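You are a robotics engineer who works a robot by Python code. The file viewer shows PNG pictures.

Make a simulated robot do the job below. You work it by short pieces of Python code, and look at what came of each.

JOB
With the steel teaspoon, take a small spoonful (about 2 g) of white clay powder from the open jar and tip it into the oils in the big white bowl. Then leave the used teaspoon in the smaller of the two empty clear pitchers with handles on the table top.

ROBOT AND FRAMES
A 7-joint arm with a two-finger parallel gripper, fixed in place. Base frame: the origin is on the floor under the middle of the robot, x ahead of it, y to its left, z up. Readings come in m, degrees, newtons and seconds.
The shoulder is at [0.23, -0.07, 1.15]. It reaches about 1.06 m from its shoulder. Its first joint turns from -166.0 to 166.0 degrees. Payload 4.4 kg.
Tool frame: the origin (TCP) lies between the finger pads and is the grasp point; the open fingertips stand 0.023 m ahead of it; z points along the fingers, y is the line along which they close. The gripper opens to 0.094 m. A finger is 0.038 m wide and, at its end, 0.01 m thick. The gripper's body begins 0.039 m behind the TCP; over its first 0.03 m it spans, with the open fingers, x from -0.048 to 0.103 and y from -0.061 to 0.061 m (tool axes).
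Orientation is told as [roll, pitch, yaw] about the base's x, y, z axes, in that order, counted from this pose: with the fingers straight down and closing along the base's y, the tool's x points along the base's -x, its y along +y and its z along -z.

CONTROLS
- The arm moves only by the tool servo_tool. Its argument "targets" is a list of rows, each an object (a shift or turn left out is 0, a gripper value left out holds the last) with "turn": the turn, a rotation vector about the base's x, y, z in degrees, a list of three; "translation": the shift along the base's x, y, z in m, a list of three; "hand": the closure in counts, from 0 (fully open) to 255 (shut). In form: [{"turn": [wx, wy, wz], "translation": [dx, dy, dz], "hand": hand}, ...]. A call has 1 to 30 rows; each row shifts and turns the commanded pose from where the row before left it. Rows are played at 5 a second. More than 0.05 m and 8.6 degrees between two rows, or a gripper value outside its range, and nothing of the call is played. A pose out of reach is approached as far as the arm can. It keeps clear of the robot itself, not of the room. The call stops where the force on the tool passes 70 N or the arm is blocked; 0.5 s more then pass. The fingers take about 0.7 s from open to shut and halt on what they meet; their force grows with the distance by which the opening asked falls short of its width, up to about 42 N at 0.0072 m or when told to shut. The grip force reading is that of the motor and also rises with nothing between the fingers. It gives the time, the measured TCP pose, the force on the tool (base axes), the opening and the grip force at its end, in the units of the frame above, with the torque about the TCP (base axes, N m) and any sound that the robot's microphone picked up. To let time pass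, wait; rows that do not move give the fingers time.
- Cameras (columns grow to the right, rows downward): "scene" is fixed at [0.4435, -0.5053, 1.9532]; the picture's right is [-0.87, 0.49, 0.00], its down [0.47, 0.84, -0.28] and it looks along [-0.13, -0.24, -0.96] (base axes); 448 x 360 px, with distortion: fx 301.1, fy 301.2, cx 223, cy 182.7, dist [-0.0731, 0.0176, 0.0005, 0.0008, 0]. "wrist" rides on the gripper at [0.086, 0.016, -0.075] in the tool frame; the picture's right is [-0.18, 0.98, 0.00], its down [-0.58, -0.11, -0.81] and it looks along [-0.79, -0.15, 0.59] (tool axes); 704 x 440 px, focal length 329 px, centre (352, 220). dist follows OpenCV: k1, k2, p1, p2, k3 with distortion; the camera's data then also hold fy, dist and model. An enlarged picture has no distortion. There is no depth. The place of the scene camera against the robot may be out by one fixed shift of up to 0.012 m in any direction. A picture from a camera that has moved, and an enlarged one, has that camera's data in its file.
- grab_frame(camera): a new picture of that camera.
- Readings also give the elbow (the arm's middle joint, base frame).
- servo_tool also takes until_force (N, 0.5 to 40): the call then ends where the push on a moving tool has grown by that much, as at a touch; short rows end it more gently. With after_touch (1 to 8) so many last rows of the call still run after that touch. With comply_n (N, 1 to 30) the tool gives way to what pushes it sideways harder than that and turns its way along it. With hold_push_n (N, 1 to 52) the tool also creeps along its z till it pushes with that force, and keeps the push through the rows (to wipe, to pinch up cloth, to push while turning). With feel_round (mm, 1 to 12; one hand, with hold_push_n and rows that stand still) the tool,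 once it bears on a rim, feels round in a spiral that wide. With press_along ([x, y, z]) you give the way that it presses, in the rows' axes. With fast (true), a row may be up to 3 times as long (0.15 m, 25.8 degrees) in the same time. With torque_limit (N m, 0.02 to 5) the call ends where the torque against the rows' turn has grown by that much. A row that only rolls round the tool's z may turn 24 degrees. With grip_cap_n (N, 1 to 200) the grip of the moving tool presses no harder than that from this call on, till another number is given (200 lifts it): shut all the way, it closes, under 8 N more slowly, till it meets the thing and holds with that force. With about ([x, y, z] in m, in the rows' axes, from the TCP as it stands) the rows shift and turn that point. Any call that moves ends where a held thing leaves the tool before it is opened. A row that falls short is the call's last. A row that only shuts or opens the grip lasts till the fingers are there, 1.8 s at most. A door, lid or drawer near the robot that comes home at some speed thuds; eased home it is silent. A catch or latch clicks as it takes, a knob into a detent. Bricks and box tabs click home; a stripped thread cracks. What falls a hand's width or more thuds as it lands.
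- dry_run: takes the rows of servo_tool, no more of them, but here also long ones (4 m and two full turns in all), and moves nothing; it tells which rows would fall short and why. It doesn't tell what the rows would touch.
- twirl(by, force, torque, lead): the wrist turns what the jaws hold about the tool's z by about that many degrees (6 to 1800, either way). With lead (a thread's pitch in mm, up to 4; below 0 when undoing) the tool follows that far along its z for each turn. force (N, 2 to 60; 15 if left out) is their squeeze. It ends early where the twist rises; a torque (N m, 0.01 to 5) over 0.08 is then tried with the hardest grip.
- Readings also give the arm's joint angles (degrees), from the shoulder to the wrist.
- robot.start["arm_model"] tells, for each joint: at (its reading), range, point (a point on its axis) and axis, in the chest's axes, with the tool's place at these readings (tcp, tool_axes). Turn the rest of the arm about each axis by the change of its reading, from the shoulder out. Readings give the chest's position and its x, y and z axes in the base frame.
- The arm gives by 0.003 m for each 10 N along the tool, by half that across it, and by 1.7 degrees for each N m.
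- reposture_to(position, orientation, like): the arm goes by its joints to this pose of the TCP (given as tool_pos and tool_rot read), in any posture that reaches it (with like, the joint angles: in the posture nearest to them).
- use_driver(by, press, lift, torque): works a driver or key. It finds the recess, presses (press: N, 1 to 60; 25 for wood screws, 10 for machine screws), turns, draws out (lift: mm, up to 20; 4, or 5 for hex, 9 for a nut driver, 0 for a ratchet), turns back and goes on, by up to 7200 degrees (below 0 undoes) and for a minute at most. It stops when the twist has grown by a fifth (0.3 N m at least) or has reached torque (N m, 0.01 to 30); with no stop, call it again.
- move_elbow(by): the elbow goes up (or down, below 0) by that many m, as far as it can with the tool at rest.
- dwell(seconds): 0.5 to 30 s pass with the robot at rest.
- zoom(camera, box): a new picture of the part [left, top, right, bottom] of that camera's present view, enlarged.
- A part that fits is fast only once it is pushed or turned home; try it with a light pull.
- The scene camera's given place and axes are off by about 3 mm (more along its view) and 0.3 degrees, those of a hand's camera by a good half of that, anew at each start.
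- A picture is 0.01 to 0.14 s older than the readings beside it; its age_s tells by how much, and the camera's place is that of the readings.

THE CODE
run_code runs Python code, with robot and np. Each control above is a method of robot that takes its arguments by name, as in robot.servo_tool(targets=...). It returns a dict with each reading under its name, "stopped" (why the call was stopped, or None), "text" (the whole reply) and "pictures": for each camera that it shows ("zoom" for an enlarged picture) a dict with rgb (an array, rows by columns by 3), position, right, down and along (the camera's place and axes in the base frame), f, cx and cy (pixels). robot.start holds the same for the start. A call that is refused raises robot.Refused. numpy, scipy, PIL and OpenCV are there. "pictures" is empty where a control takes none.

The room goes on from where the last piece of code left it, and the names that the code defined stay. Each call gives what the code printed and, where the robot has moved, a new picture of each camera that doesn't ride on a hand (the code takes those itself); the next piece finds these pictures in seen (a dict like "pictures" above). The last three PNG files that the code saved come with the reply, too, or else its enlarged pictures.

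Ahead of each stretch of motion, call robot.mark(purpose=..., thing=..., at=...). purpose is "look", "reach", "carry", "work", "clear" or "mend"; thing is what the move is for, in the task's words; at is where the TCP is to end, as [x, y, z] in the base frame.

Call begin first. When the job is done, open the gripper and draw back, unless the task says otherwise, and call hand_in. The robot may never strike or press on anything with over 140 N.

Request:
begin()

```text
The code runs in /workdir/runs/start0.
clock: 0.0
tool_pos: [0.2176, -0.3726, 1.3004]
tool_rot: [0.0, 0.0, 0.0]
wrist_force: [0.7, 0.6, -0.3]
moment: [0.02, 0.0, -0.01]
width: 0.0941
grip_force: 0.0
joint angles: [86.0, -16.7, -5.1, 130.7, -1.6, 65.9, -90.2]
elbow: [0.2198, 0.0249, 1.61]
chest position: [0.231, -0.0005, 1.1492]
chest axes: [[1.0, 0.0002, -0.0008], [-0.0002, 1.0, 0.0004], [0.0008, -0.0004, 1.0]]
at 0 s; pictures: scene
```

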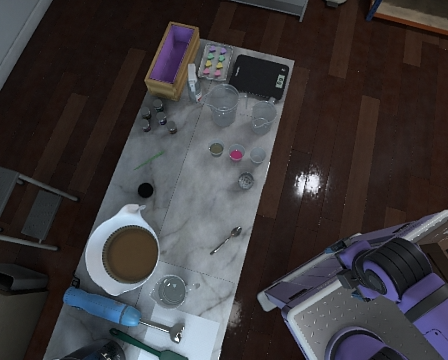

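```python
print(robot.start.keys())
print(robot.start['arm_model'])
from PIL import Image
def save(p,n,s=1):
    im=Image.fromarray(p['rgb'])
    if s!=1: im=im.resize((int(im.width*s),int(im.height*s)),Image.LANCZOS)
    im.save(n)
def info(p): print({k:v for k,v in p.items() if k!='rgb'},p['rgb'].shape)
r=robot.grab_frame(camera='wrist'); w0=r['pictures']['wrist']; info(w0); save(w0,'w0.png')
r=robot.zoom(camera='scene',box=[130,10,310,190]); z1=r['pictures']['zoom']; info(z1); save(z1,'z1.png')
r=robot.zoom(camera='scene',box=[70,160,270,360]); z2=r['pictures']['zoom']; info(z2); save(z2,'z2.png')
info(robot.start['pictures']['scene'])
```

```text
dict_keys(['stopped', 'text', 'clock', 'tool_pos', 'tool_rot', 'wrist_force', 'moment', 'width', 'grip_force', 'joint angles', 'elbow', 'chest position', 'chest axes', 'pictures', 'arm_model'])
{'at': [86.03, -16.65, -5.07, 130.72, -1.59, 65.88, -90.25], 'range': [[-164.0, 164.0], [-84.0, 118.0], [-147.0, 147.0], [2.0, 147.0], [-164.0, 164.0], [-115.0, 115.0], [-172.0, 172.0]], 'point': [[-0.0008, -0.0696, -0.1595], [-0.0009, -0.0695, 0.0005], [-0.0038, -0.0295, 0.1345], [-0.0114, 0.0239, 0.4592], [-0.0131, -0.114, 0.4434], [-0.0141, -0.3707, 0.3285], [-0.014, -0.3707, 0.2585]], 'axis': [[0.0008, -0.0004, -1.0], [0.9976, 0.0693, 0.0007], [-0.0206, 0.2863, 0.9579], [0.9995, -0.0154, 0.0261], [-0.0034, -0.9128, -0.4083], [1.0, -0.0041, 0.0007], [0.0007, -0.0004, -1.0]], 'slides': [False, False, False, False, False, False, False], 'tcp': [-0.014, -0.3708, 0.1515], 'tool_axes': [[-1.0, -0.0002, -0.0007], [-0.0002, 1.0, -0.0004], [0.0007, -0.0004, -1.0]]}
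{'position': array([ 0.131 , -0.3563,  1.3749]), 'right': array([0.183 , 0.9831, 0.0017]), 'down': array([ 0.5821, -0.1097,  0.8057]), 'along': array([ 0.7923, -0.1465, -0.5923]), 'f': 329.3, 'cx': 352.0, 'cy': 220.0, 'age_s': 0.082} (440, 704, 3)
{'position': array([ 0.4435, -0.5053,  1.9532]), 'right': array([-0.8739,  0.4861,  0.    ]), 'down': array([ 0.4671,  0.8397, -0.2771]), 'along': array([-0.1347, -0.2422, -0.9608]), 'f': 581.8, 'cx': 230.3, 'cy': 344.1, 'age_s': 0.081} (358, 448, 3)
{'position': array([ 0.4435, -0.5053,  1.9532]), 'right': array([-0.8739,  0.4861,  0.    ]), 'down': array([ 0.4671,  0.8397, -0.2771]), 'along': array([-0.1347, -0.2422, -0.9608]), 'f': 519.3, 'cx': 320.1, 'cy': 39.8, 'age_s': 0.081} (358, 448, 3)
{'position': array([ 0.4435, -0.5053,  1.9532]), 'right': array([-0.8739,  0.4861,  0.    ]), 'down': array([ 0.4671,  0.8397, -0.2771]), 'along': array([-0.1347, -0.2422, -0.9608]), 'f': 301.1, 'cx': 223.0, 'cy': 182.7, 'fy': 301.2, 'dist': array([-0.0731,  0.0176,  0.0005,  0.0008,  0.    ]), 'model': 'radial', 'age_s': 0.081} (360, 448, 3)
at 0 s; pictures: w0.png, z1.png, z2.png
```

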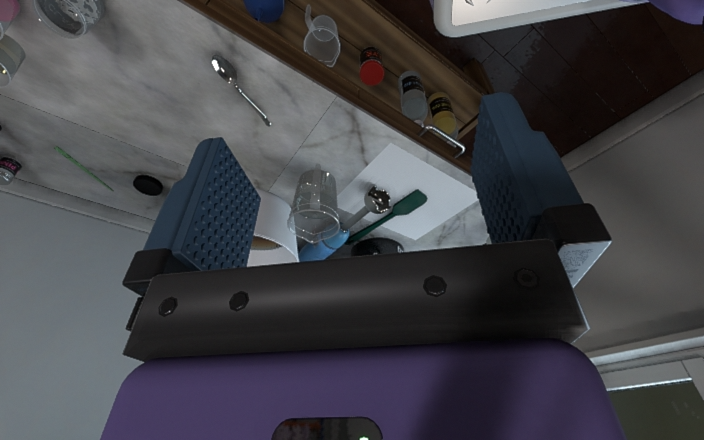

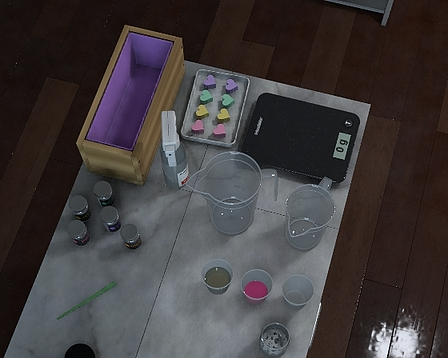

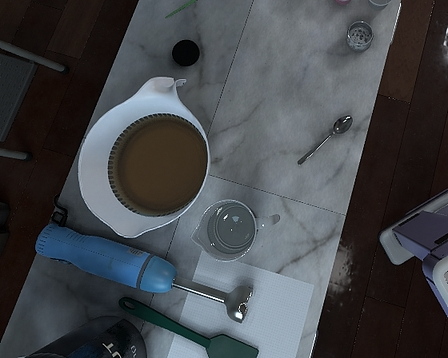

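```python
def zm(cam,box,n,s=2):
    r=robot.zoom(camera=cam,box=box); p=r['pictures']['zoom']; save(p,n,s); info(p); return p
zj=zm('scene',[205,135,280,195],'a.png')
zs=zm('scene',[190,210,265,270],'b.png')
zp=zm('scene',[195,75,285,147],'c.png')
```

```text
{'position': array([ 0.4435, -0.5053,  1.9532]), 'right': array([-0.8739,  0.4861,  0.    ]), 'down': array([ 0.4671,  0.8397, -0.2771]), 'along': array([-0.1347, -0.2422, -0.9608]), 'f': 1791.1, 'cx': 107.3, 'cy': 284.9, 'age_s': 0.081} (358, 448, 3)
{'position': array([ 0.4435, -0.5053,  1.9532]), 'right': array([-0.8739,  0.4861,  0.    ]), 'down': array([ 0.4671,  0.8397, -0.2771]), 'along': array([-0.1347, -0.2422, -0.9608]), 'f': 1781.9, 'cx': 197.2, 'cy': -161.9, 'age_s': 0.081} (358, 448, 3)
{'position': array([ 0.4435, -0.5053,  1.9532]), 'right': array([-0.8739,  0.4861,  0.    ]), 'down': array([ 0.4671,  0.8397, -0.2771]), 'along': array([-0.1347, -0.2422, -0.9608]), 'f': 1473.7, 'cx': 139.6, 'cy': 533.3, 'age_s': 0.081} (358, 448, 3)
at 0 s; pictures: a.png, b.png, c.png
```

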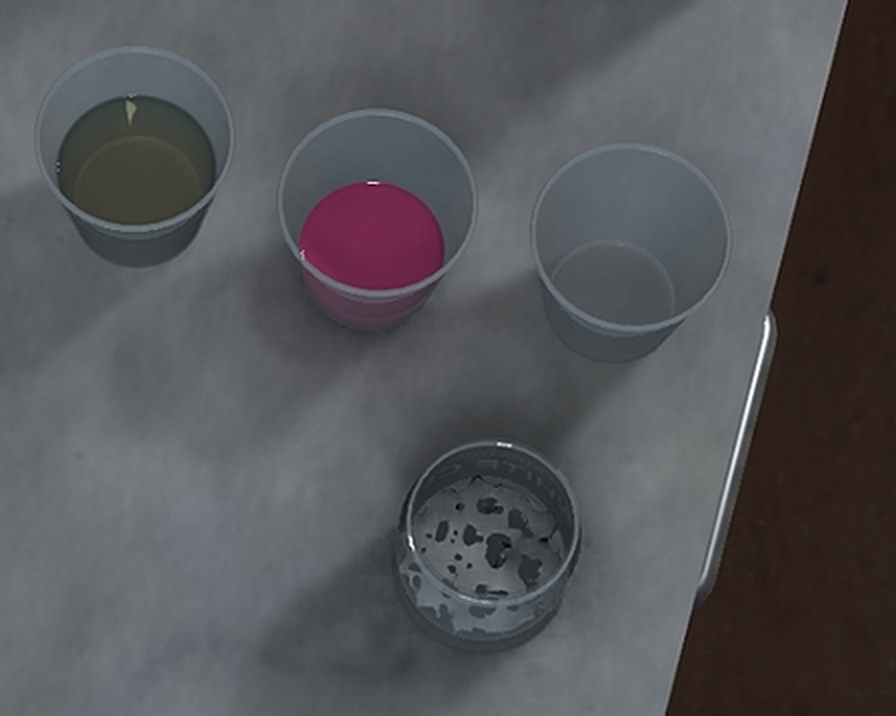

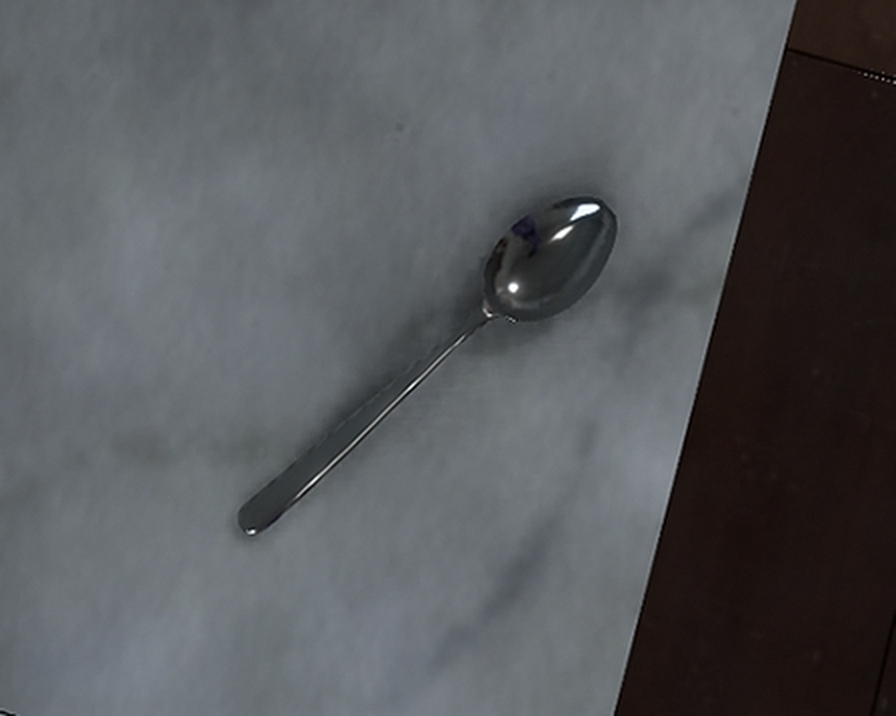

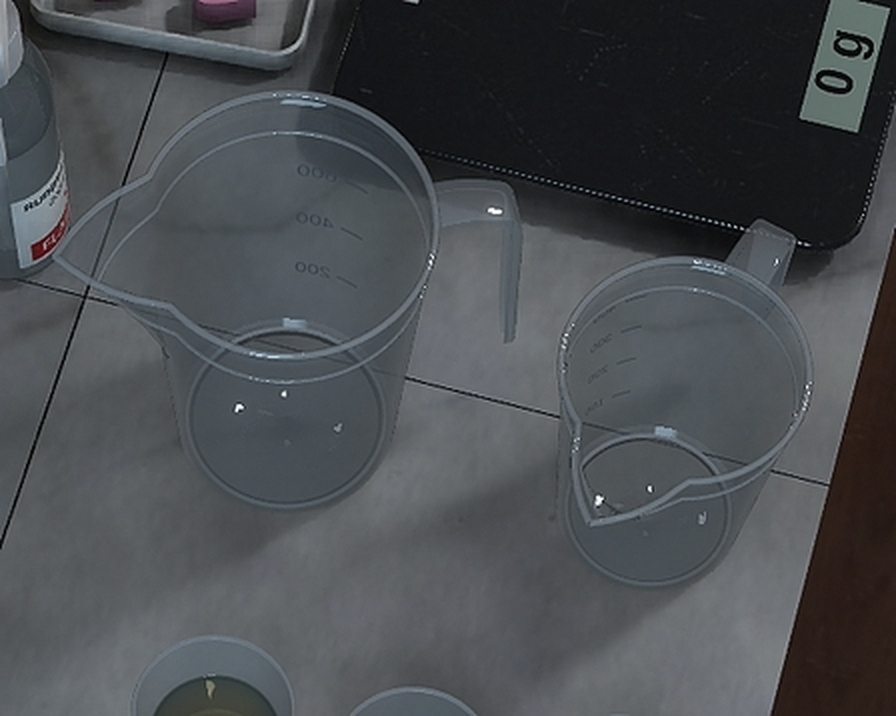

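```python
wj=zm('wrist',[0,0,150,94],'a.png',1.5)
ws=zm('wrist',[170,40,320,134],'b.png',1.5)
zb=zm('scene',[70,190,200,310],'c.png')
```

```text
{'position': array([ 0.131 , -0.3563,  1.3749]), 'right': array([0.183 , 0.9831, 0.0017]), 'down': array([ 0.5821, -0.1097,  0.8057]), 'along': array([ 0.7923, -0.1465, -0.5923]), 'f': 1541.5, 'cx': 1647.7, 'cy': 1029.8, 'age_s': 0.082} (440, 704, 3)
{'position': array([ 0.131 , -0.3563,  1.3749]), 'right': array([0.183 , 0.9831, 0.0017]), 'down': array([ 0.5821, -0.1097,  0.8057]), 'along': array([ 0.7923, -0.1465, -0.5923]), 'f': 1541.5, 'cx': 852.9, 'cy': 842.6, 'age_s': 0.082} (440, 704, 3)
{'position': array([ 0.4435, -0.5053,  1.9532]), 'right': array([-0.8739,  0.4861,  0.    ]), 'down': array([ 0.4671,  0.8397, -0.2771]), 'along': array([-0.1347, -0.2422, -0.9608]), 'f': 871.0, 'cx': 485.6, 'cy': -21.2, 'age_s': 0.081} (358, 448, 3)
at 0 s; pictures: a.png, b.png, c.png
```

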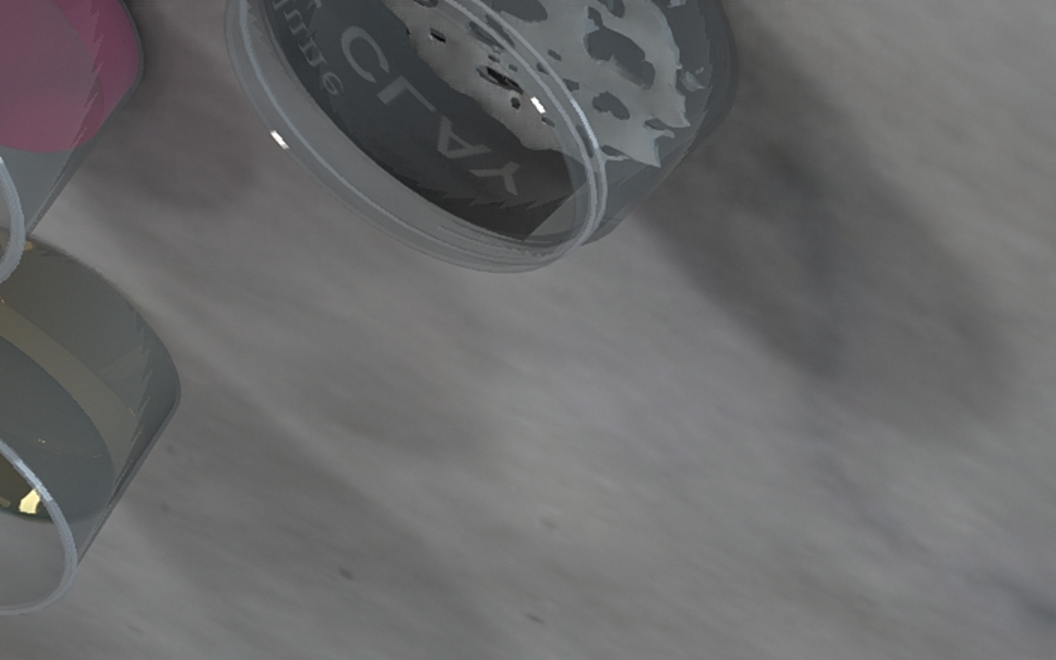

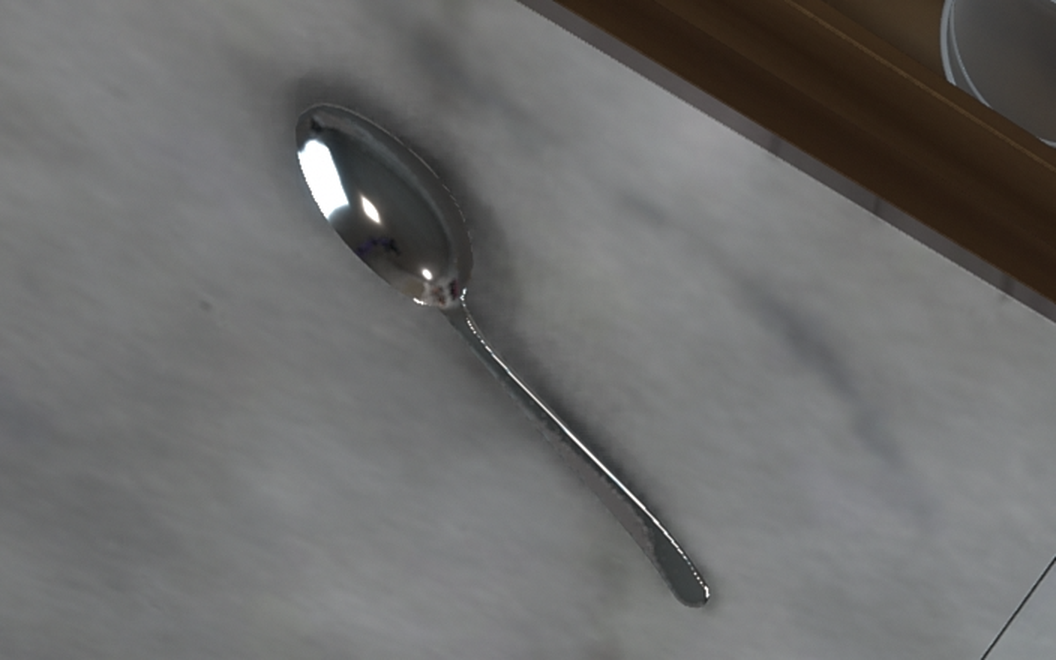

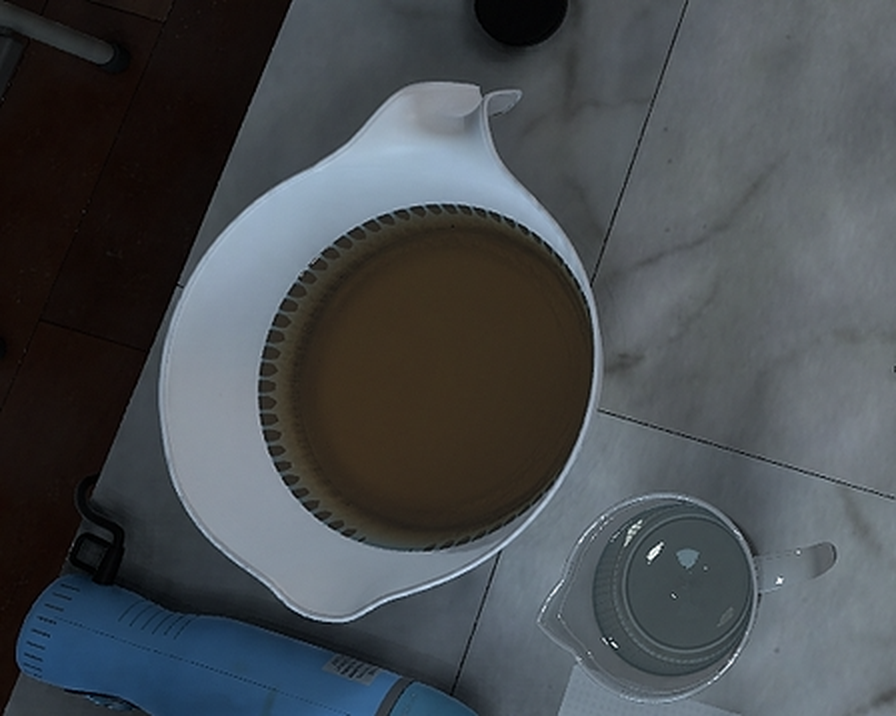

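```python
def ray(p,u,v,s=1):
    u=(u+.5)/s-.5; v=(v+.5)/s-.5
    x=(u-p['cx'])/p['f']; y=(v-p['cy'])/p.get('fy',p['f'])
    if 'dist' in p:
        import cv2
        K=np.array([[p['f'],0,p['cx']],[0,p['fy'],p['cy']],[0,0,1]])
        x,y=cv2.undistortPoints(np.array([[[u,v]]],float),K,np.array(p['dist']))[0,0]
    d=np.array(p['along'])+x*np.array(p['right'])+y*np.array(p['down'])
    return np.array(p['position']),d/np.linalg.norm(d)
def tri(*rays):
    A=np.zeros((3,3));b=np.zeros(3)
    for o,d in rays:
        M=np.eye(3)-np.outer(d,d);A+=M;b+=M@o
    X=np.linalg.solve(A,b)
    return X,[float(np.linalg.norm(np.cross(X-o,d))) for o,d in rays]
def onz(r,z):
    o,d=r; return o+d*(z-o[2])/d[2]
def proj(p,X,s=1):
    d=np.array(X)-p['position']; z=d@p['along']
    return (np.array([p['cx']+p['f']*(d@p['right'])/z,p['cy']+p['f']*(d@p['down'])/z])+.5)*s-.5
np.set_printoptions(precision=4,suppress=True)
print('tip',tri(ray(zs,603,200,2),ray(ws,309,107,1.5)))
print('neck',tri(ray(zs,490,314,2),ray(ws,452,307,1.5)))
print('end',tri(ray(zs,243,531,2),ray(ws,701,604,1.5)))
print('speck',tri(ray(zs,399,127,2),ray(ws,203,302,1.5)))
print('speck2',tri(ray(zs,736,112,2),ray(wj,547,524,1.5)))
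a=zm('wrist',[230,90,400,196],'a.png',1.5)
b=zm('scene',[120,240,240,340],'b.png')
wa=a; zb2=b
```

```text
tip (array([ 0.3251, -0.5951,  0.9123]), [0.005375653067816384, 0.005375653067816433])
neck (array([ 0.3692, -0.5833,  0.9171]), [0.003679049104534503, 0.003679049104534533])
end (array([ 0.4599, -0.5651,  0.9063]), [0.003444182953138479, 0.003444182953138422])
speck (array([ 0.3654, -0.6448,  0.9019]), [0.00452953621543372, 0.004529536215433546])
speck2 (array([ 0.2729, -0.6059,  1.0898]), [0.035843027441172896, 0.03584302744117289])
{'position': array([ 0.131 , -0.3563,  1.3749]), 'right': array([0.183 , 0.9831, 0.0017]), 'down': array([ 0.5821, -0.1097,  0.8057]), 'along': array([ 0.7923, -0.1465, -0.5923]), 'f': 1363.8, 'cx': 505.2, 'cy': 538.9, 'age_s': 0.082} (440, 704, 3)
{'position': array([ 0.4435, -0.5053,  1.9532]), 'right': array([-0.8739,  0.4861,  0.    ]), 'down': array([ 0.4671,  0.8397, -0.2771]), 'along': array([-0.1347, -0.2422, -0.9608]), 'f': 1036.5, 'cx': 376.5, 'cy': -197.8, 'age_s': 0.081} (358, 448, 3)
at 0 s; pictures: a.png, b.png
```

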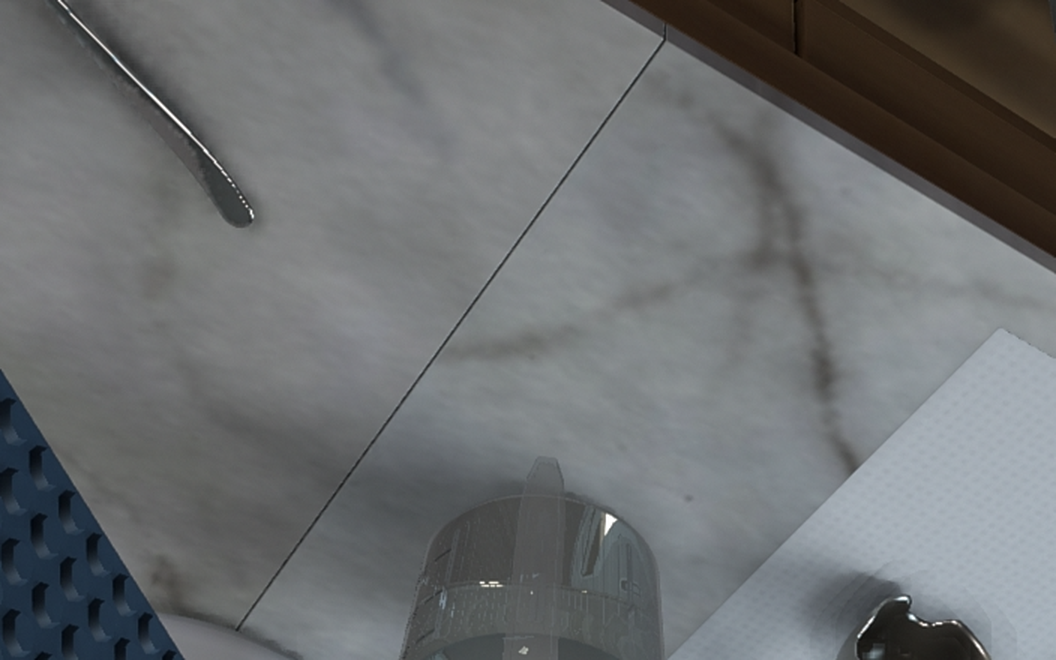

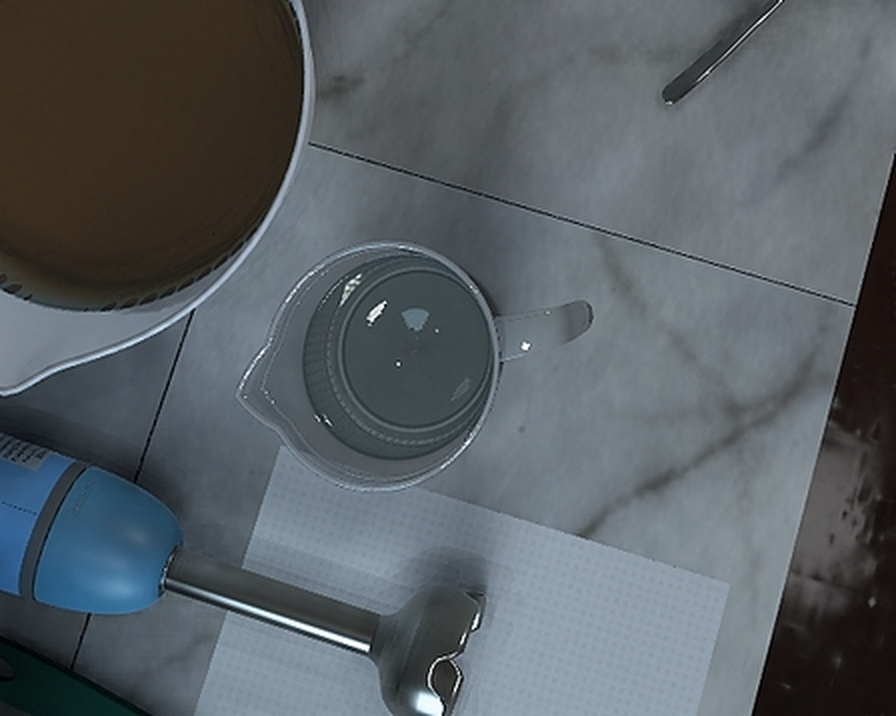

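```python
pairs=[('seam edge',ray(zb2,856,305,2),ray(wa,665,39,1.5)),
('towel',ray(zb2,729,583,2),ray(wa,1001,328,1.5)),
('speck',ray(zb2,521,429,2),ray(wa,689,498,1.5)),
('speck',ray(zs,399,127,2),ray(ws,203,302,1.5)),
('end',ray(zs,243,531,2),ray(ws,701,604,1.5))]
for n,a,b in pairs:
    print(n,tri(a,b), onz(a,0.90),onz(b,0.90))
print('jar rim',[onz(ray(zj,u,v,2),0.96) for u,v in [(405,522),(580,522),(495,441),(490,603)]])
print('jar base',[onz(ray(zj,u,v,2),0.90) for u,v in [(393,565),(480,650)]])
print('small pitcher base',[onz(ray(zp,u,v,2),0.90) for u,v in [(566,510),(732,510),(650,432),(650,587)]])
print('big pitcher base',[onz(ray(zp,u,v,2),0.90) for u,v in [(186,415),(388,415),(290,325),(290,507)]])
for z in (0.98,1.0,1.02):
  print('small pitcher rim',z,[onz(ray(zp,u,v,2),z) for u,v in [(560,375),(814,375),(690,257),(592,525)]])
for z in (1.0,1.03,1.06):
  print('bowl rim',z,[onz(ray(zb,u,v,2),z) for u,v in [(160,390),(602,370),(380,160),(380,598)]])
```

```text
seam edge (array([ 0.4246, -0.4375,  0.9078]), [0.0031526845431413286, 0.0031526845431413004]) [ 0.4234 -0.44    0.9   ] [ 0.4306 -0.4358  0.9   ]
towel (array([ 0.536 , -0.3609,  0.9069]), [0.00229504311494078, 0.0022950431149408143]) [ 0.5361 -0.3623  0.9   ] [ 0.5426 -0.3587  0.9   ]
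speck (array([ 0.5904, -0.4664,  0.9033]), [0.0026814326475833386, 0.002681432647583501]) [ 0.59   -0.4688  0.9   ] [ 0.5946 -0.4646  0.9   ]
speck (array([ 0.3654, -0.6448,  0.9019]), [0.00452953621543372, 0.004529536215433546]) [ 0.3624 -0.6487  0.9   ] [ 0.3688 -0.642   0.9   ]
end (array([ 0.4599, -0.5651,  0.9063]), [0.003444182953138479, 0.003444182953138422]) [ 0.4584 -0.5685  0.9   ] [ 0.466  -0.5648  0.9   ]
jar rim [array([ 0.2491, -0.7417,  0.96  ]), array([ 0.2048, -0.717 ,  0.96  ]), array([ 0.2139, -0.7503,  0.96  ]), array([ 0.2399, -0.7086,  0.96  ])]
jar base [array([ 0.2474, -0.7458,  0.9   ]), array([ 0.2377, -0.7096,  0.9   ])]
small pitcher base [array([ 0.0866, -0.9154,  0.9   ]), array([ 0.0295, -0.8836,  0.9   ]), array([ 0.0401, -0.9285,  0.9   ]), array([ 0.0748, -0.871 ,  0.9   ])]
big pitcher base [array([ 0.1973, -1.0245,  0.9   ]), array([ 0.1272, -0.9855,  0.9   ]), array([ 0.1417, -1.0395,  0.9   ]), array([ 0.1808, -0.9693,  0.9   ])]
small pitcher rim 0.98 [array([ 0.0877, -0.9324,  0.98  ]), array([ 0.0059, -0.8869,  0.98  ]), array([ 0.0202, -0.9512,  0.98  ]), array([ 0.1085, -0.8745,  0.98  ])]
small pitcher rim 1.0 [array([ 0.095 , -0.9237,  1.    ]), array([ 0.0149, -0.8791,  1.    ]), array([ 0.0289, -0.942 ,  1.    ]), array([ 0.1154, -0.8669,  1.    ])]
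small pitcher rim 1.02 [array([ 0.1023, -0.9149,  1.02  ]), array([ 0.0238, -0.8712,  1.02  ]), array([ 0.0376, -0.9329,  1.02  ]), array([ 0.1222, -0.8593,  1.02  ])]
bowl rim 1.0 [array([ 0.803 , -0.7465,  1.    ]), array([ 0.5932, -0.6417,  1.    ]), array([ 0.6511, -0.8029,  1.    ]), array([ 0.7429, -0.594 ,  1.    ])]
bowl rim 1.03 [array([ 0.7917, -0.7389,  1.03  ]), array([ 0.5885, -0.6374,  1.03  ]), array([ 0.6446, -0.7935,  1.03  ]), array([ 0.7334, -0.5912,  1.03  ])]
bowl rim 1.06 [array([ 0.7804, -0.7313,  1.06  ]), array([ 0.5838, -0.6331,  1.06  ]), array([ 0.6381, -0.7842,  1.06  ]), array([ 0.724 , -0.5884,  1.06  ])]
at 0 s; pictures: none, as the robot has not moved
```

```python
def enh(p,n,s=2,g=0.7,k=1.0):
    a=p['rgb'].astype(float)/255
    a=np.clip(a*k,0,1)**g
    im=Image.fromarray((a*255).astype(np.uint8)); im=im.resize((int(im.width*s),int(im.height*s)),Image.LANCZOS); im.save(n)
def zz(cam,box,n,s=2,g=0.8,k=1.5):
    p=robot.zoom(camera=cam,box=box)['pictures']['zoom']; enh(p,n,s,g,k); return p
j1=zz('scene',[232,169,262,193],'a.png',2.5)
j2=zz('wrist',[20,0,120,62],'b.png',1.5)
f1=zz('wrist',[110,125,330,290],'c.png',1.5)
info(j1);info(j2);info(f1)
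```

```text
{'position': array([ 0.4435, -0.5053,  1.9532]), 'right': array([-0.8739,  0.4861,  0.    ]), 'down': array([ 0.4671,  0.8397, -0.2771]), 'along': array([-0.1347, -0.2422, -0.9608]), 'f': 4442.0, 'cx': -130.7, 'cy': 204.1, 'age_s': 0.081} (358, 448, 3)
{'position': array([ 0.131 , -0.3563,  1.3749]), 'right': array([0.183 , 0.9831, 0.0017]), 'down': array([ 0.5821, -0.1097,  0.8057]), 'along': array([ 0.7923, -0.1465, -0.5923]), 'f': 2318.4, 'cx': 2337.3, 'cy': 1548.8, 'age_s': 0.082} (440, 704, 3)
{'position': array([ 0.131 , -0.3563,  1.3749]), 'right': array([0.183 , 0.9831, 0.0017]), 'down': array([ 0.5821, -0.1097,  0.8057]), 'along': array([ 0.7923, -0.1465, -0.5923]), 'f': 878.2, 'cx': 704.0, 'cy': 253.3, 'age_s': 0.082} (440, 704, 3)
at 0 s; pictures: a.png, b.png, c.png
```

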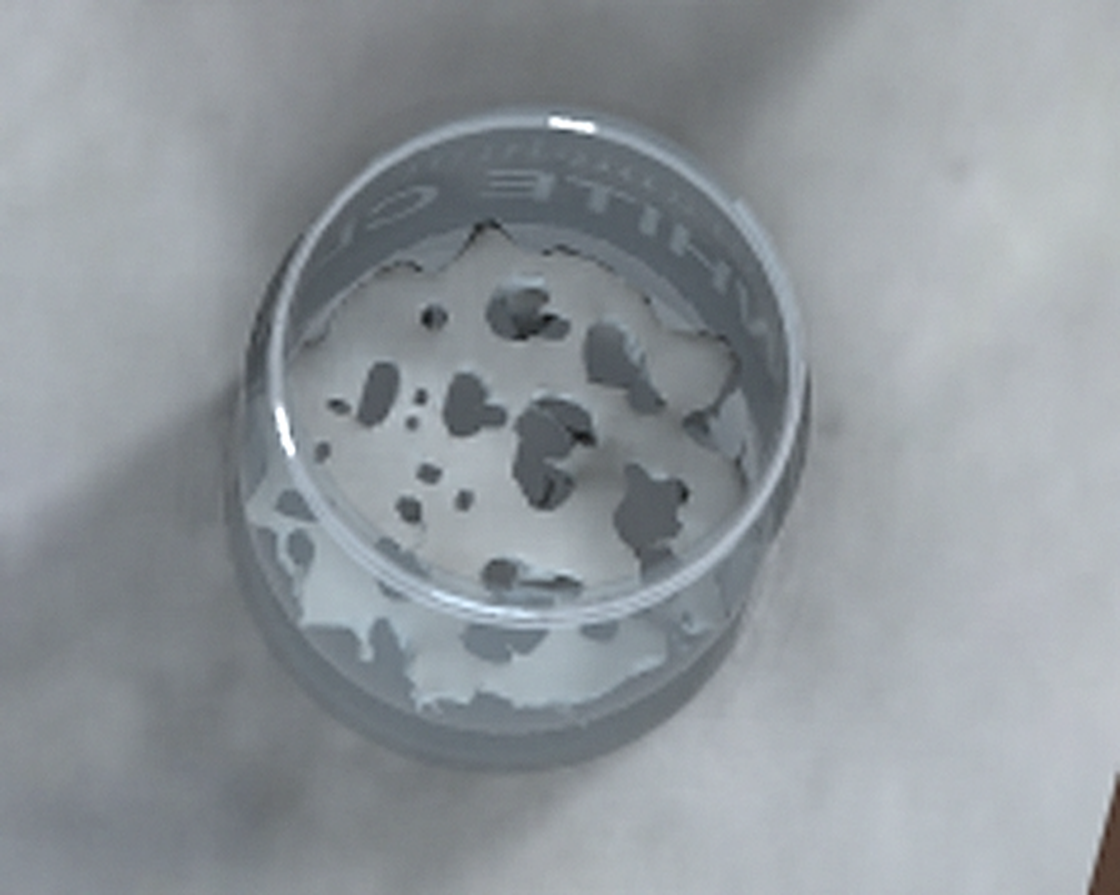

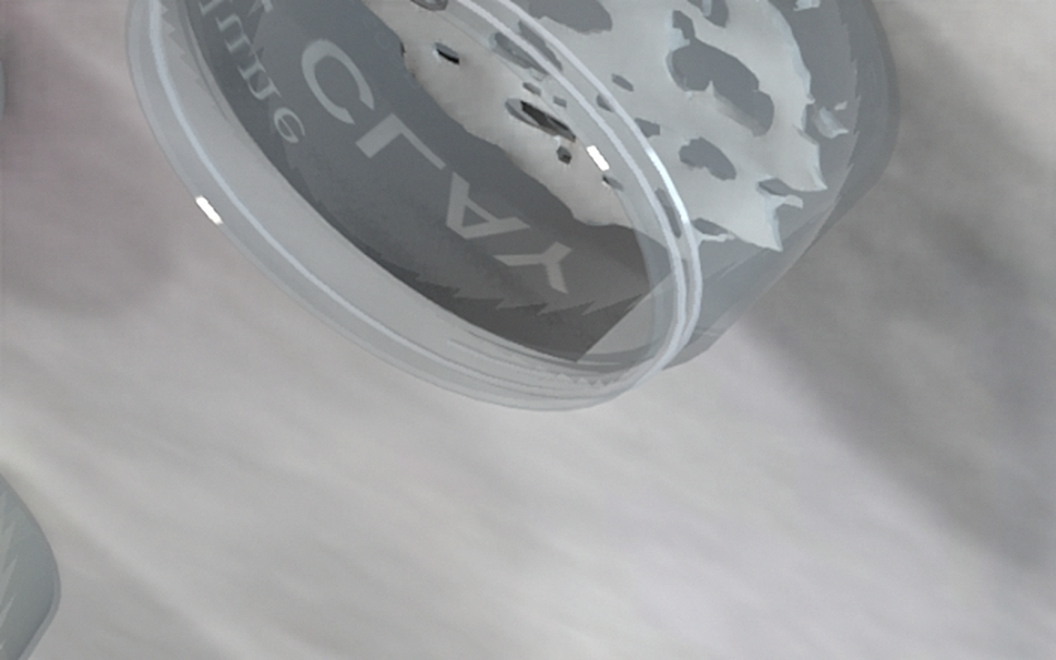

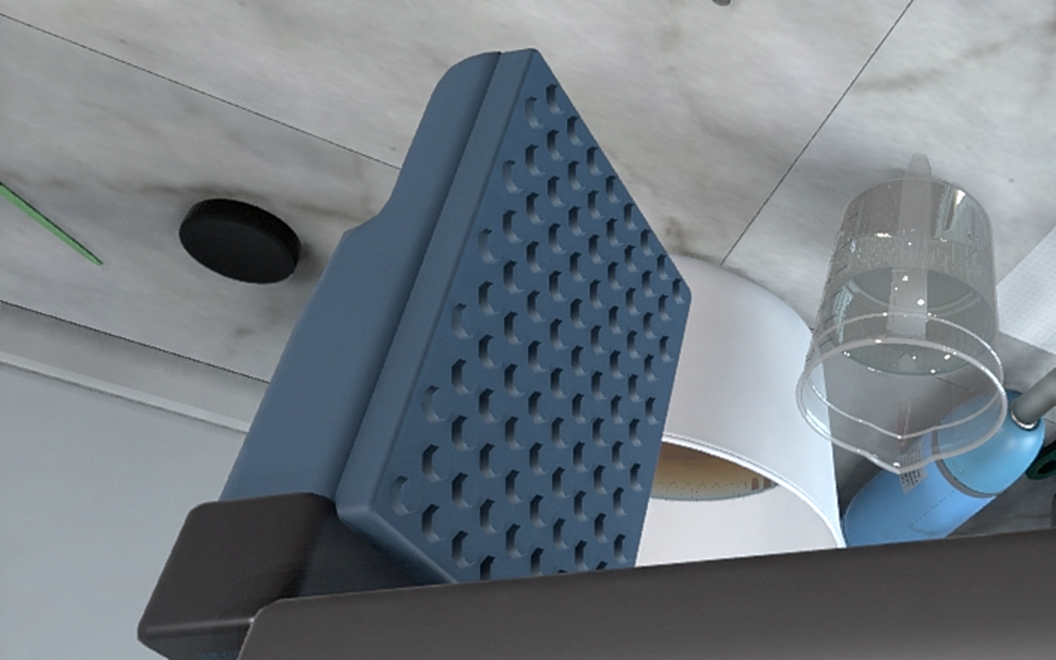

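```python
from scipy.spatial.transform import Rotation as Ro
from scipy.optimize import least_squares
R0=np.diag([-1.,1,-1])
def toolR(rot): return Ro.from_euler('xyz',rot,degrees=True).as_matrix()@R0
T=np.array(robot.start['tool_pos']);Rt=toolR(robot.start['tool_rot'])
for uv in [(535,50),(691,296),(368,520),(634,568)]:
    o,d=ray(f1,*uv,1.5); o=Rt.T@(o-T); d=Rt.T@d
    print(uv,o+d*(-0.047-o[1])/d[1])
# scene shift: table assumed z=0.90 by wrist camera
prs=[(ray(zb2,856,305,2),ray(wa,665,39,1.5)),(ray(zb2,729,583,2),ray(wa,1001,328,1.5)),(ray(zb2,521,429,2),ray(wa,689,498,1.5)),(ray(zs,399,127,2),ray(ws,203,302,1.5))]
for z in (0.89,0.895,0.9,0.905,0.91):
    print(z,[onz(b,z)-onz(a,z) for a,b in prs])
# powder features
for n,a,b in [('f1',(378,395),(706,158)),('f2',(433,317),(543,120))]:
    print(n,tri(ray(j1,*a,2.5),ray(j2,*b,1.5)))
print('tipA',tri(ray(j1,250,515,2.5),ray(j2,778,248,1.5)))
```

```text
(535, 50) [ 0.0151 -0.047   0.0246]
(691, 296) [-0.0216 -0.047   0.0245]
(368, 520) [ 0.0151 -0.047  -0.0267]
(634, 568) [-0.0217 -0.047  -0.0111]
0.89 [array([0.0138, 0.0018, 0.    ]), array([0.0143, 0.0021, 0.    ]), array([0.013 , 0.0016, 0.    ]), array([0.0122, 0.0019, 0.    ])]
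0.895 [array([0.0105, 0.003 , 0.    ]), array([0.0104, 0.0028, 0.    ]), array([0.0088, 0.0029, 0.    ]), array([0.0093, 0.0043, 0.    ])]
0.9 [array([0.0073, 0.0041, 0.    ]), array([ 0.0065,  0.0035, -0.    ]), array([ 0.0046,  0.0042, -0.    ]), array([0.0064, 0.0066, 0.    ])]
0.905 [array([0.004 , 0.0053, 0.    ]), array([0.0026, 0.0042, 0.    ]), array([0.0004, 0.0055, 0.    ]), array([0.0035, 0.0089, 0.    ])]
0.91 [array([0.0008, 0.0064, 0.    ]), array([-0.0013,  0.005 ,  0.    ]), array([-0.0038,  0.0068,  0.    ]), array([0.0006, 0.0113, 0.    ])]
f1 (array([ 0.2419, -0.736 ,  0.9107]), [0.013245874542028985, 0.013245874542028873])
f2 (array([ 0.2335, -0.7398,  0.9223]), [0.010360003040881452, 0.010360003040881506])
tipA (array([ 0.2555, -0.7345,  0.9082]), [0.009605043705920073, 0.009605043705920052])
at 0 s; pictures: none, as the robot has not moved
```

```python
def Rhp(psi,phi,roll=0):
    psi,phi=np.radians([psi,phi]);h=np.array([np.cos(psi),np.sin(psi),0]);k=np.array([0,0,1.])
    z=np.cos(phi)*h-np.sin(phi)*k;x=np.sin(phi)*h+np.cos(phi)*k
    return np.c_[x,np.cross(z,x),z]
state={'p':np.array(robot.start['tool_pos']),'R':toolR(robot.start['tool_rot']),'r':robot.start}
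def rows_for(poses,p=None,R=None):
    p=state['p'] if p is None else p; R=state['R'] if R is None else R
    out=[]
    for q in poses:
        row={'translation':[float(v) for v in q[0]-p],'turn':[float(v) for v in np.degrees(Ro.from_matrix(q[1]@R.T).as_rotvec())]}
        if len(q)>2 and q[2] is not None: row['hand']=float(q[2])
        out.append(row);p,R=q[0],q[1]
    return out
A=np.array
plan=[(A([.32,-.47,1.14]),Rhp(190,55)),(A([.44,-.57,.93]),Rhp(192.5,50)),(A([.30,-.68,1.05]),Rhp(215,70)),(A([.24,-.71,1.03]),Rhp(215,125)),(A([.32,-.67,1.0]),Rhp(215,50)),
(A([.66,-.60,1.1]),Rhp(250,50)),(A([.68,-.66,1.16]),Rhp(250,135)),(A([.07,-.87,1.15]),Rhp(250,110)),(A([.07,-.87,1.03]),Rhp(250,110))]
print(robot.dry_run(targets=rows_for(plan))['text'])
plan=[(A([.32,-.47,1.14]),Rhp(190,55)),(A([.44,-.57,.93]),Rhp(192.5,50)),(A([.23,-.63,1.05]),Rhp(270,70)),(A([.23,-.71,1.03]),Rhp(270,125)),(A([.23,-.63,1.0]),Rhp(270,50)),
(A([.63,-.60,1.1]),Rhp(305,50)),(A([.68,-.68,1.16]),Rhp(305,135)),(A([.07,-.87,1.15]),Rhp(260,110)),(A([.07,-.87,1.03]),Rhp(260,110))]
print(robot.dry_run(targets=rows_for(plan))['text'])
```

```text
would fall short: row 8 (row 8: joint 6 at its end (1 is at the shoulder); short by 0.013 m and 0.0 degrees; another posture of the arm reaches the last pose)
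would fall short: row 7, 8 (row 7: joint 6, 7 at its end (1 is at the shoulder); short by 0.014 m and 10.0 degrees; another posture of the arm reaches the last pose)
at 0 s; pictures: scene
```

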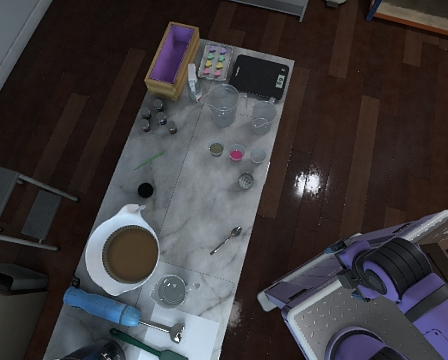

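```python
from scipy.spatial.transform import Slerp
def line(p1,R1,n,hand=None,p0=None,R0_=None,ease=True):
    p0=state['p'] if p0 is None else p0; Ra=state['R'] if R0_ is None else R0_
    sl=Slerp([0,1],Ro.from_matrix([Ra,R1]));out=[]
    for i in range(1,n+1):
        t=i/n
        if ease: t=0.5*t+0.5*(3*t*t-2*t**3)
        out.append((p0+(A(p1)-p0)*t,sl(t).as_matrix(),hand))
    return out
def go(poses,**kw):
    r=robot.servo_tool(targets=rows_for(poses),**kw)
    state['r']=r; state['pm']=A(r['tool_pos']); state['Rm']=toolR(r['tool_rot'])
    if r['stopped'] is None and 'until_force' not in kw:
        state['p'],state['R']=A(poses[-1][0]),poses[-1][1]
    else:
        state['p'],state['R']=state['pm'],state['Rm']
    print(r['text'])
    print('err mm',(state['pm']-poses[-1][0])*1e3,'deg',np.degrees(Ro.from_matrix(state['Rm']@poses[-1][1].T).as_rotvec()))
    return r
robot.mark(purpose='reach',thing='steel teaspoon',at=[0.45,-0.568,0.93])
r=go(line([0.325,-0.475,1.135],Rhp(189,52),8))
w1=robot.grab_frame(camera='wrist')['pictures']['wrist']; enh(w1,'a.png',1.5,0.8,1.3); info(w1)
S1=dict(state)
```

```text
clock: 2.7
tool_pos: [0.3231, -0.4722, 1.1358]
tool_rot: [0.2, 38.1, 9.5]
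wrist_force: [0.4, 0.6, 1.0]
moment: [0.0, -0.01, 0.0]
width: 0.0941
grip_force: 0.0
joint angles: [72.3, 15.2, 11.0, 129.8, -45.8, 59.9, -38.0]
elbow: [0.2862, -0.2226, 1.5904]
joints allow a turn about the tool's z of: [220.0, -140.0]
chest position: [0.2312, -0.001, 1.1492]
chest axes: [[1.0, 0.0, -0.0009], [0.0, 1.0, 0.0008], [0.0009, -0.0008, 1.0]]
err mm [-1.9  2.8  0.8] deg [0.1394 0.124  0.3767]
{'position': array([ 0.2988, -0.4609,  1.2481]), 'right': array([-0.0165,  0.9937, -0.1109]), 'down': array([0.9601, 0.0467, 0.2755]), 'along': array([ 0.2789, -0.1019, -0.9549]), 'f': 329.3, 'cx': 352.0, 'cy': 220.0, 'age_s': 0.109} (440, 704, 3)
at 3 s; pictures: scene, a.png
```

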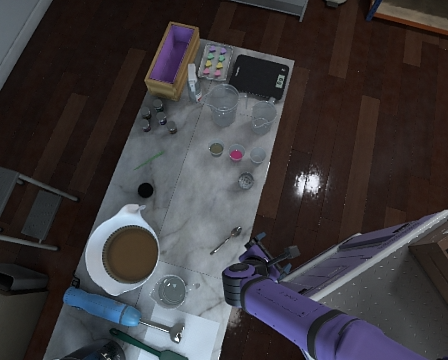

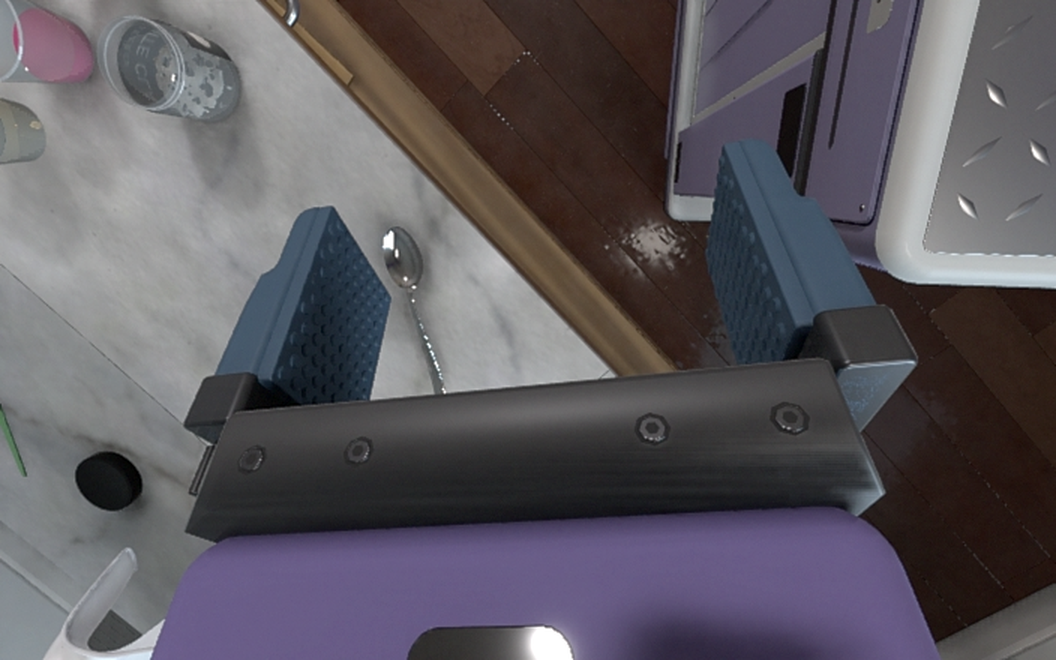

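```python
r=robot.grab_frame(camera='wrist'); print(r['text']); w1=r['pictures']['wrist']; info(w1)
j3=zz('wrist',[55,0,185,90],'a.png',1.5); info(j3)
s3=zz('wrist',[190,140,390,270],'b.png',1.5); info(s3)
```

```text
taken
{'position': array([ 0.2988, -0.4609,  1.2481]), 'right': array([-0.0165,  0.9937, -0.1109]), 'down': array([0.9601, 0.0467, 0.2755]), 'along': array([ 0.2789, -0.1019, -0.9549]), 'f': 329.3, 'cx': 352.0, 'cy': 220.0, 'age_s': 0.109} (440, 704, 3)
{'position': array([ 0.2988, -0.4609,  1.2481]), 'right': array([-0.0165,  0.9937, -0.1109]), 'down': array([0.9601, 0.0467, 0.2755]), 'along': array([ 0.2789, -0.1019, -0.9549]), 'f': 1610.0, 'cx': 1486.2, 'cy': 1075.6, 'age_s': 0.109} (440, 704, 3)
{'position': array([ 0.2988, -0.4609,  1.2481]), 'right': array([-0.0165,  0.9937, -0.1109]), 'down': array([0.9601, 0.0467, 0.2755]), 'along': array([ 0.2789, -0.1019, -0.9549]), 'f': 1114.6, 'cx': 561.8, 'cy': 270.8, 'age_s': 0.109} (440, 704, 3)
at 3 s; pictures: a.png, b.png
```

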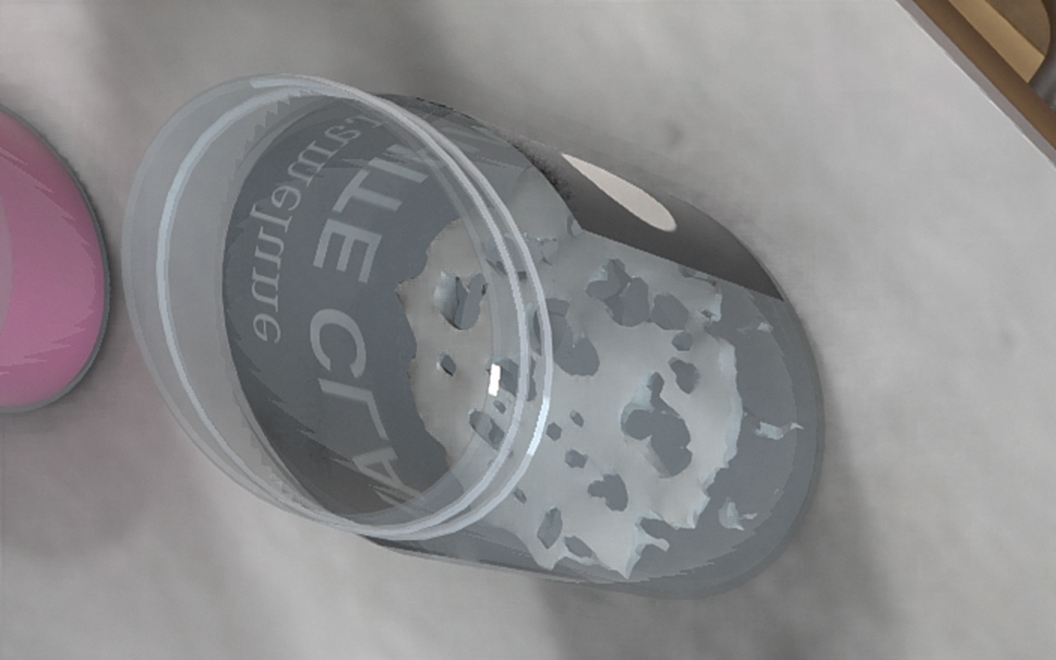

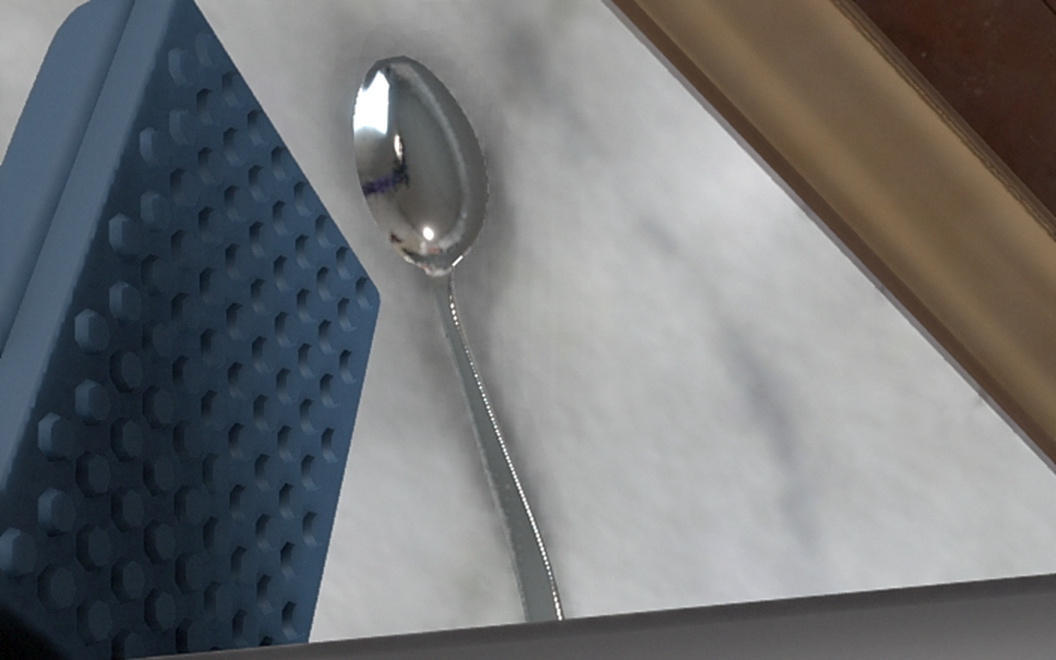

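```python
feat={'tipA':((250,515),(778,248),(555,570)),'tipB':((366,657),(825,187),(627,577)),'B':((433,317),(447,54),(447,364)),'s':((409,510),(622,82),(575,458)),'s2':((322,452),(608,182),(519,497))}
for n,(a,b,c) in feat.items():
    X,e=tri(ray(j2,*b,1.5),ray(j3,*c,1.5)); print(n,X,e,'scene off',X-onz(ray(j1,*a,2.5),X[2]))
for n,a,b,c in [('tip',(603,200),(309,107),(390,56)),('neck',(490,314),(452,307),(442,275))]:
    X,e=tri(ray(ws,*b,1.5),ray(s3,*c,1.5)); print(n,X,e,'scene off',X-onz(ray(zs,*a,2),X[2]))
print('speck jar',onz(ray(j3,675,135,1.5),0.9),onz(ray(j1,960,165,2.5),0.9))
```

```text
tipA [ 0.2584 -0.7195  0.9237] [0.004137779713643712, 0.004137779713644023] scene off [0.0076 0.018  0.    ]
tipB [ 0.2575 -0.7203  0.9089] [0.004513051101895068, 0.004513051101895051] scene off [0.0122 0.0025 0.    ]
B [ 0.2328 -0.7367  0.922 ] [0.00016973001481849654, 0.00016973001481845375] scene off [0.0078 0.0099 0.    ]
s [ 0.2421 -0.73    0.9092] [0.000648816167142382, 0.0006488161671419836] scene off [0.0079 0.0036 0.    ]
s2 [ 0.2486 -0.7318  0.9194] [4.257738733949322e-05, 4.2577387339508574e-05] scene off [ 0.0079  0.0088 -0.    ]
tip [ 0.3268 -0.5896  0.9149] [0.0004440227370282386, 0.0004440227370282968] scene off [0.0047 0.0095 0.    ]
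neck [ 0.3712 -0.5806  0.9167] [0.00026704737825723756, 0.00026704737825722043] scene off [0.0041 0.0058 0.    ]
speck jar [ 0.2001 -0.7157  0.9   ] [ 0.1665 -0.7399  0.9   ]
at 3 s; pictures: none, as the robot has not moved
```

```python
j4=zz('wrist',[62,4,140,80],'a.png',2,1.0,2.0); info(j4)
j5=zz('wrist',[95,12,173,88],'b.png',2,1.0,2.0); info(j5)
sc1=zz('scene',[210,140,280,196],'c.png',2,1.0,1.8)
```

```text
{'position': array([ 0.2988, -0.4609,  1.2481]), 'right': array([-0.0165,  0.9937, -0.1109]), 'down': array([0.9601, 0.0467, 0.2755]), 'along': array([ 0.2789, -0.1019, -0.9549]), 'f': 1906.6, 'cx': 1805.2, 'cy': 1250.5, 'age_s': 0.109} (440, 704, 3)
{'position': array([ 0.2988, -0.4609,  1.2481]), 'right': array([-0.0165,  0.9937, -0.1109]), 'down': array([0.9601, 0.0467, 0.2755]), 'along': array([ 0.2789, -0.1019, -0.9549]), 'f': 1906.6, 'cx': 1614.1, 'cy': 1204.2, 'age_s': 0.109} (440, 704, 3)
at 3 s; pictures: a.png, b.png, c.png
```

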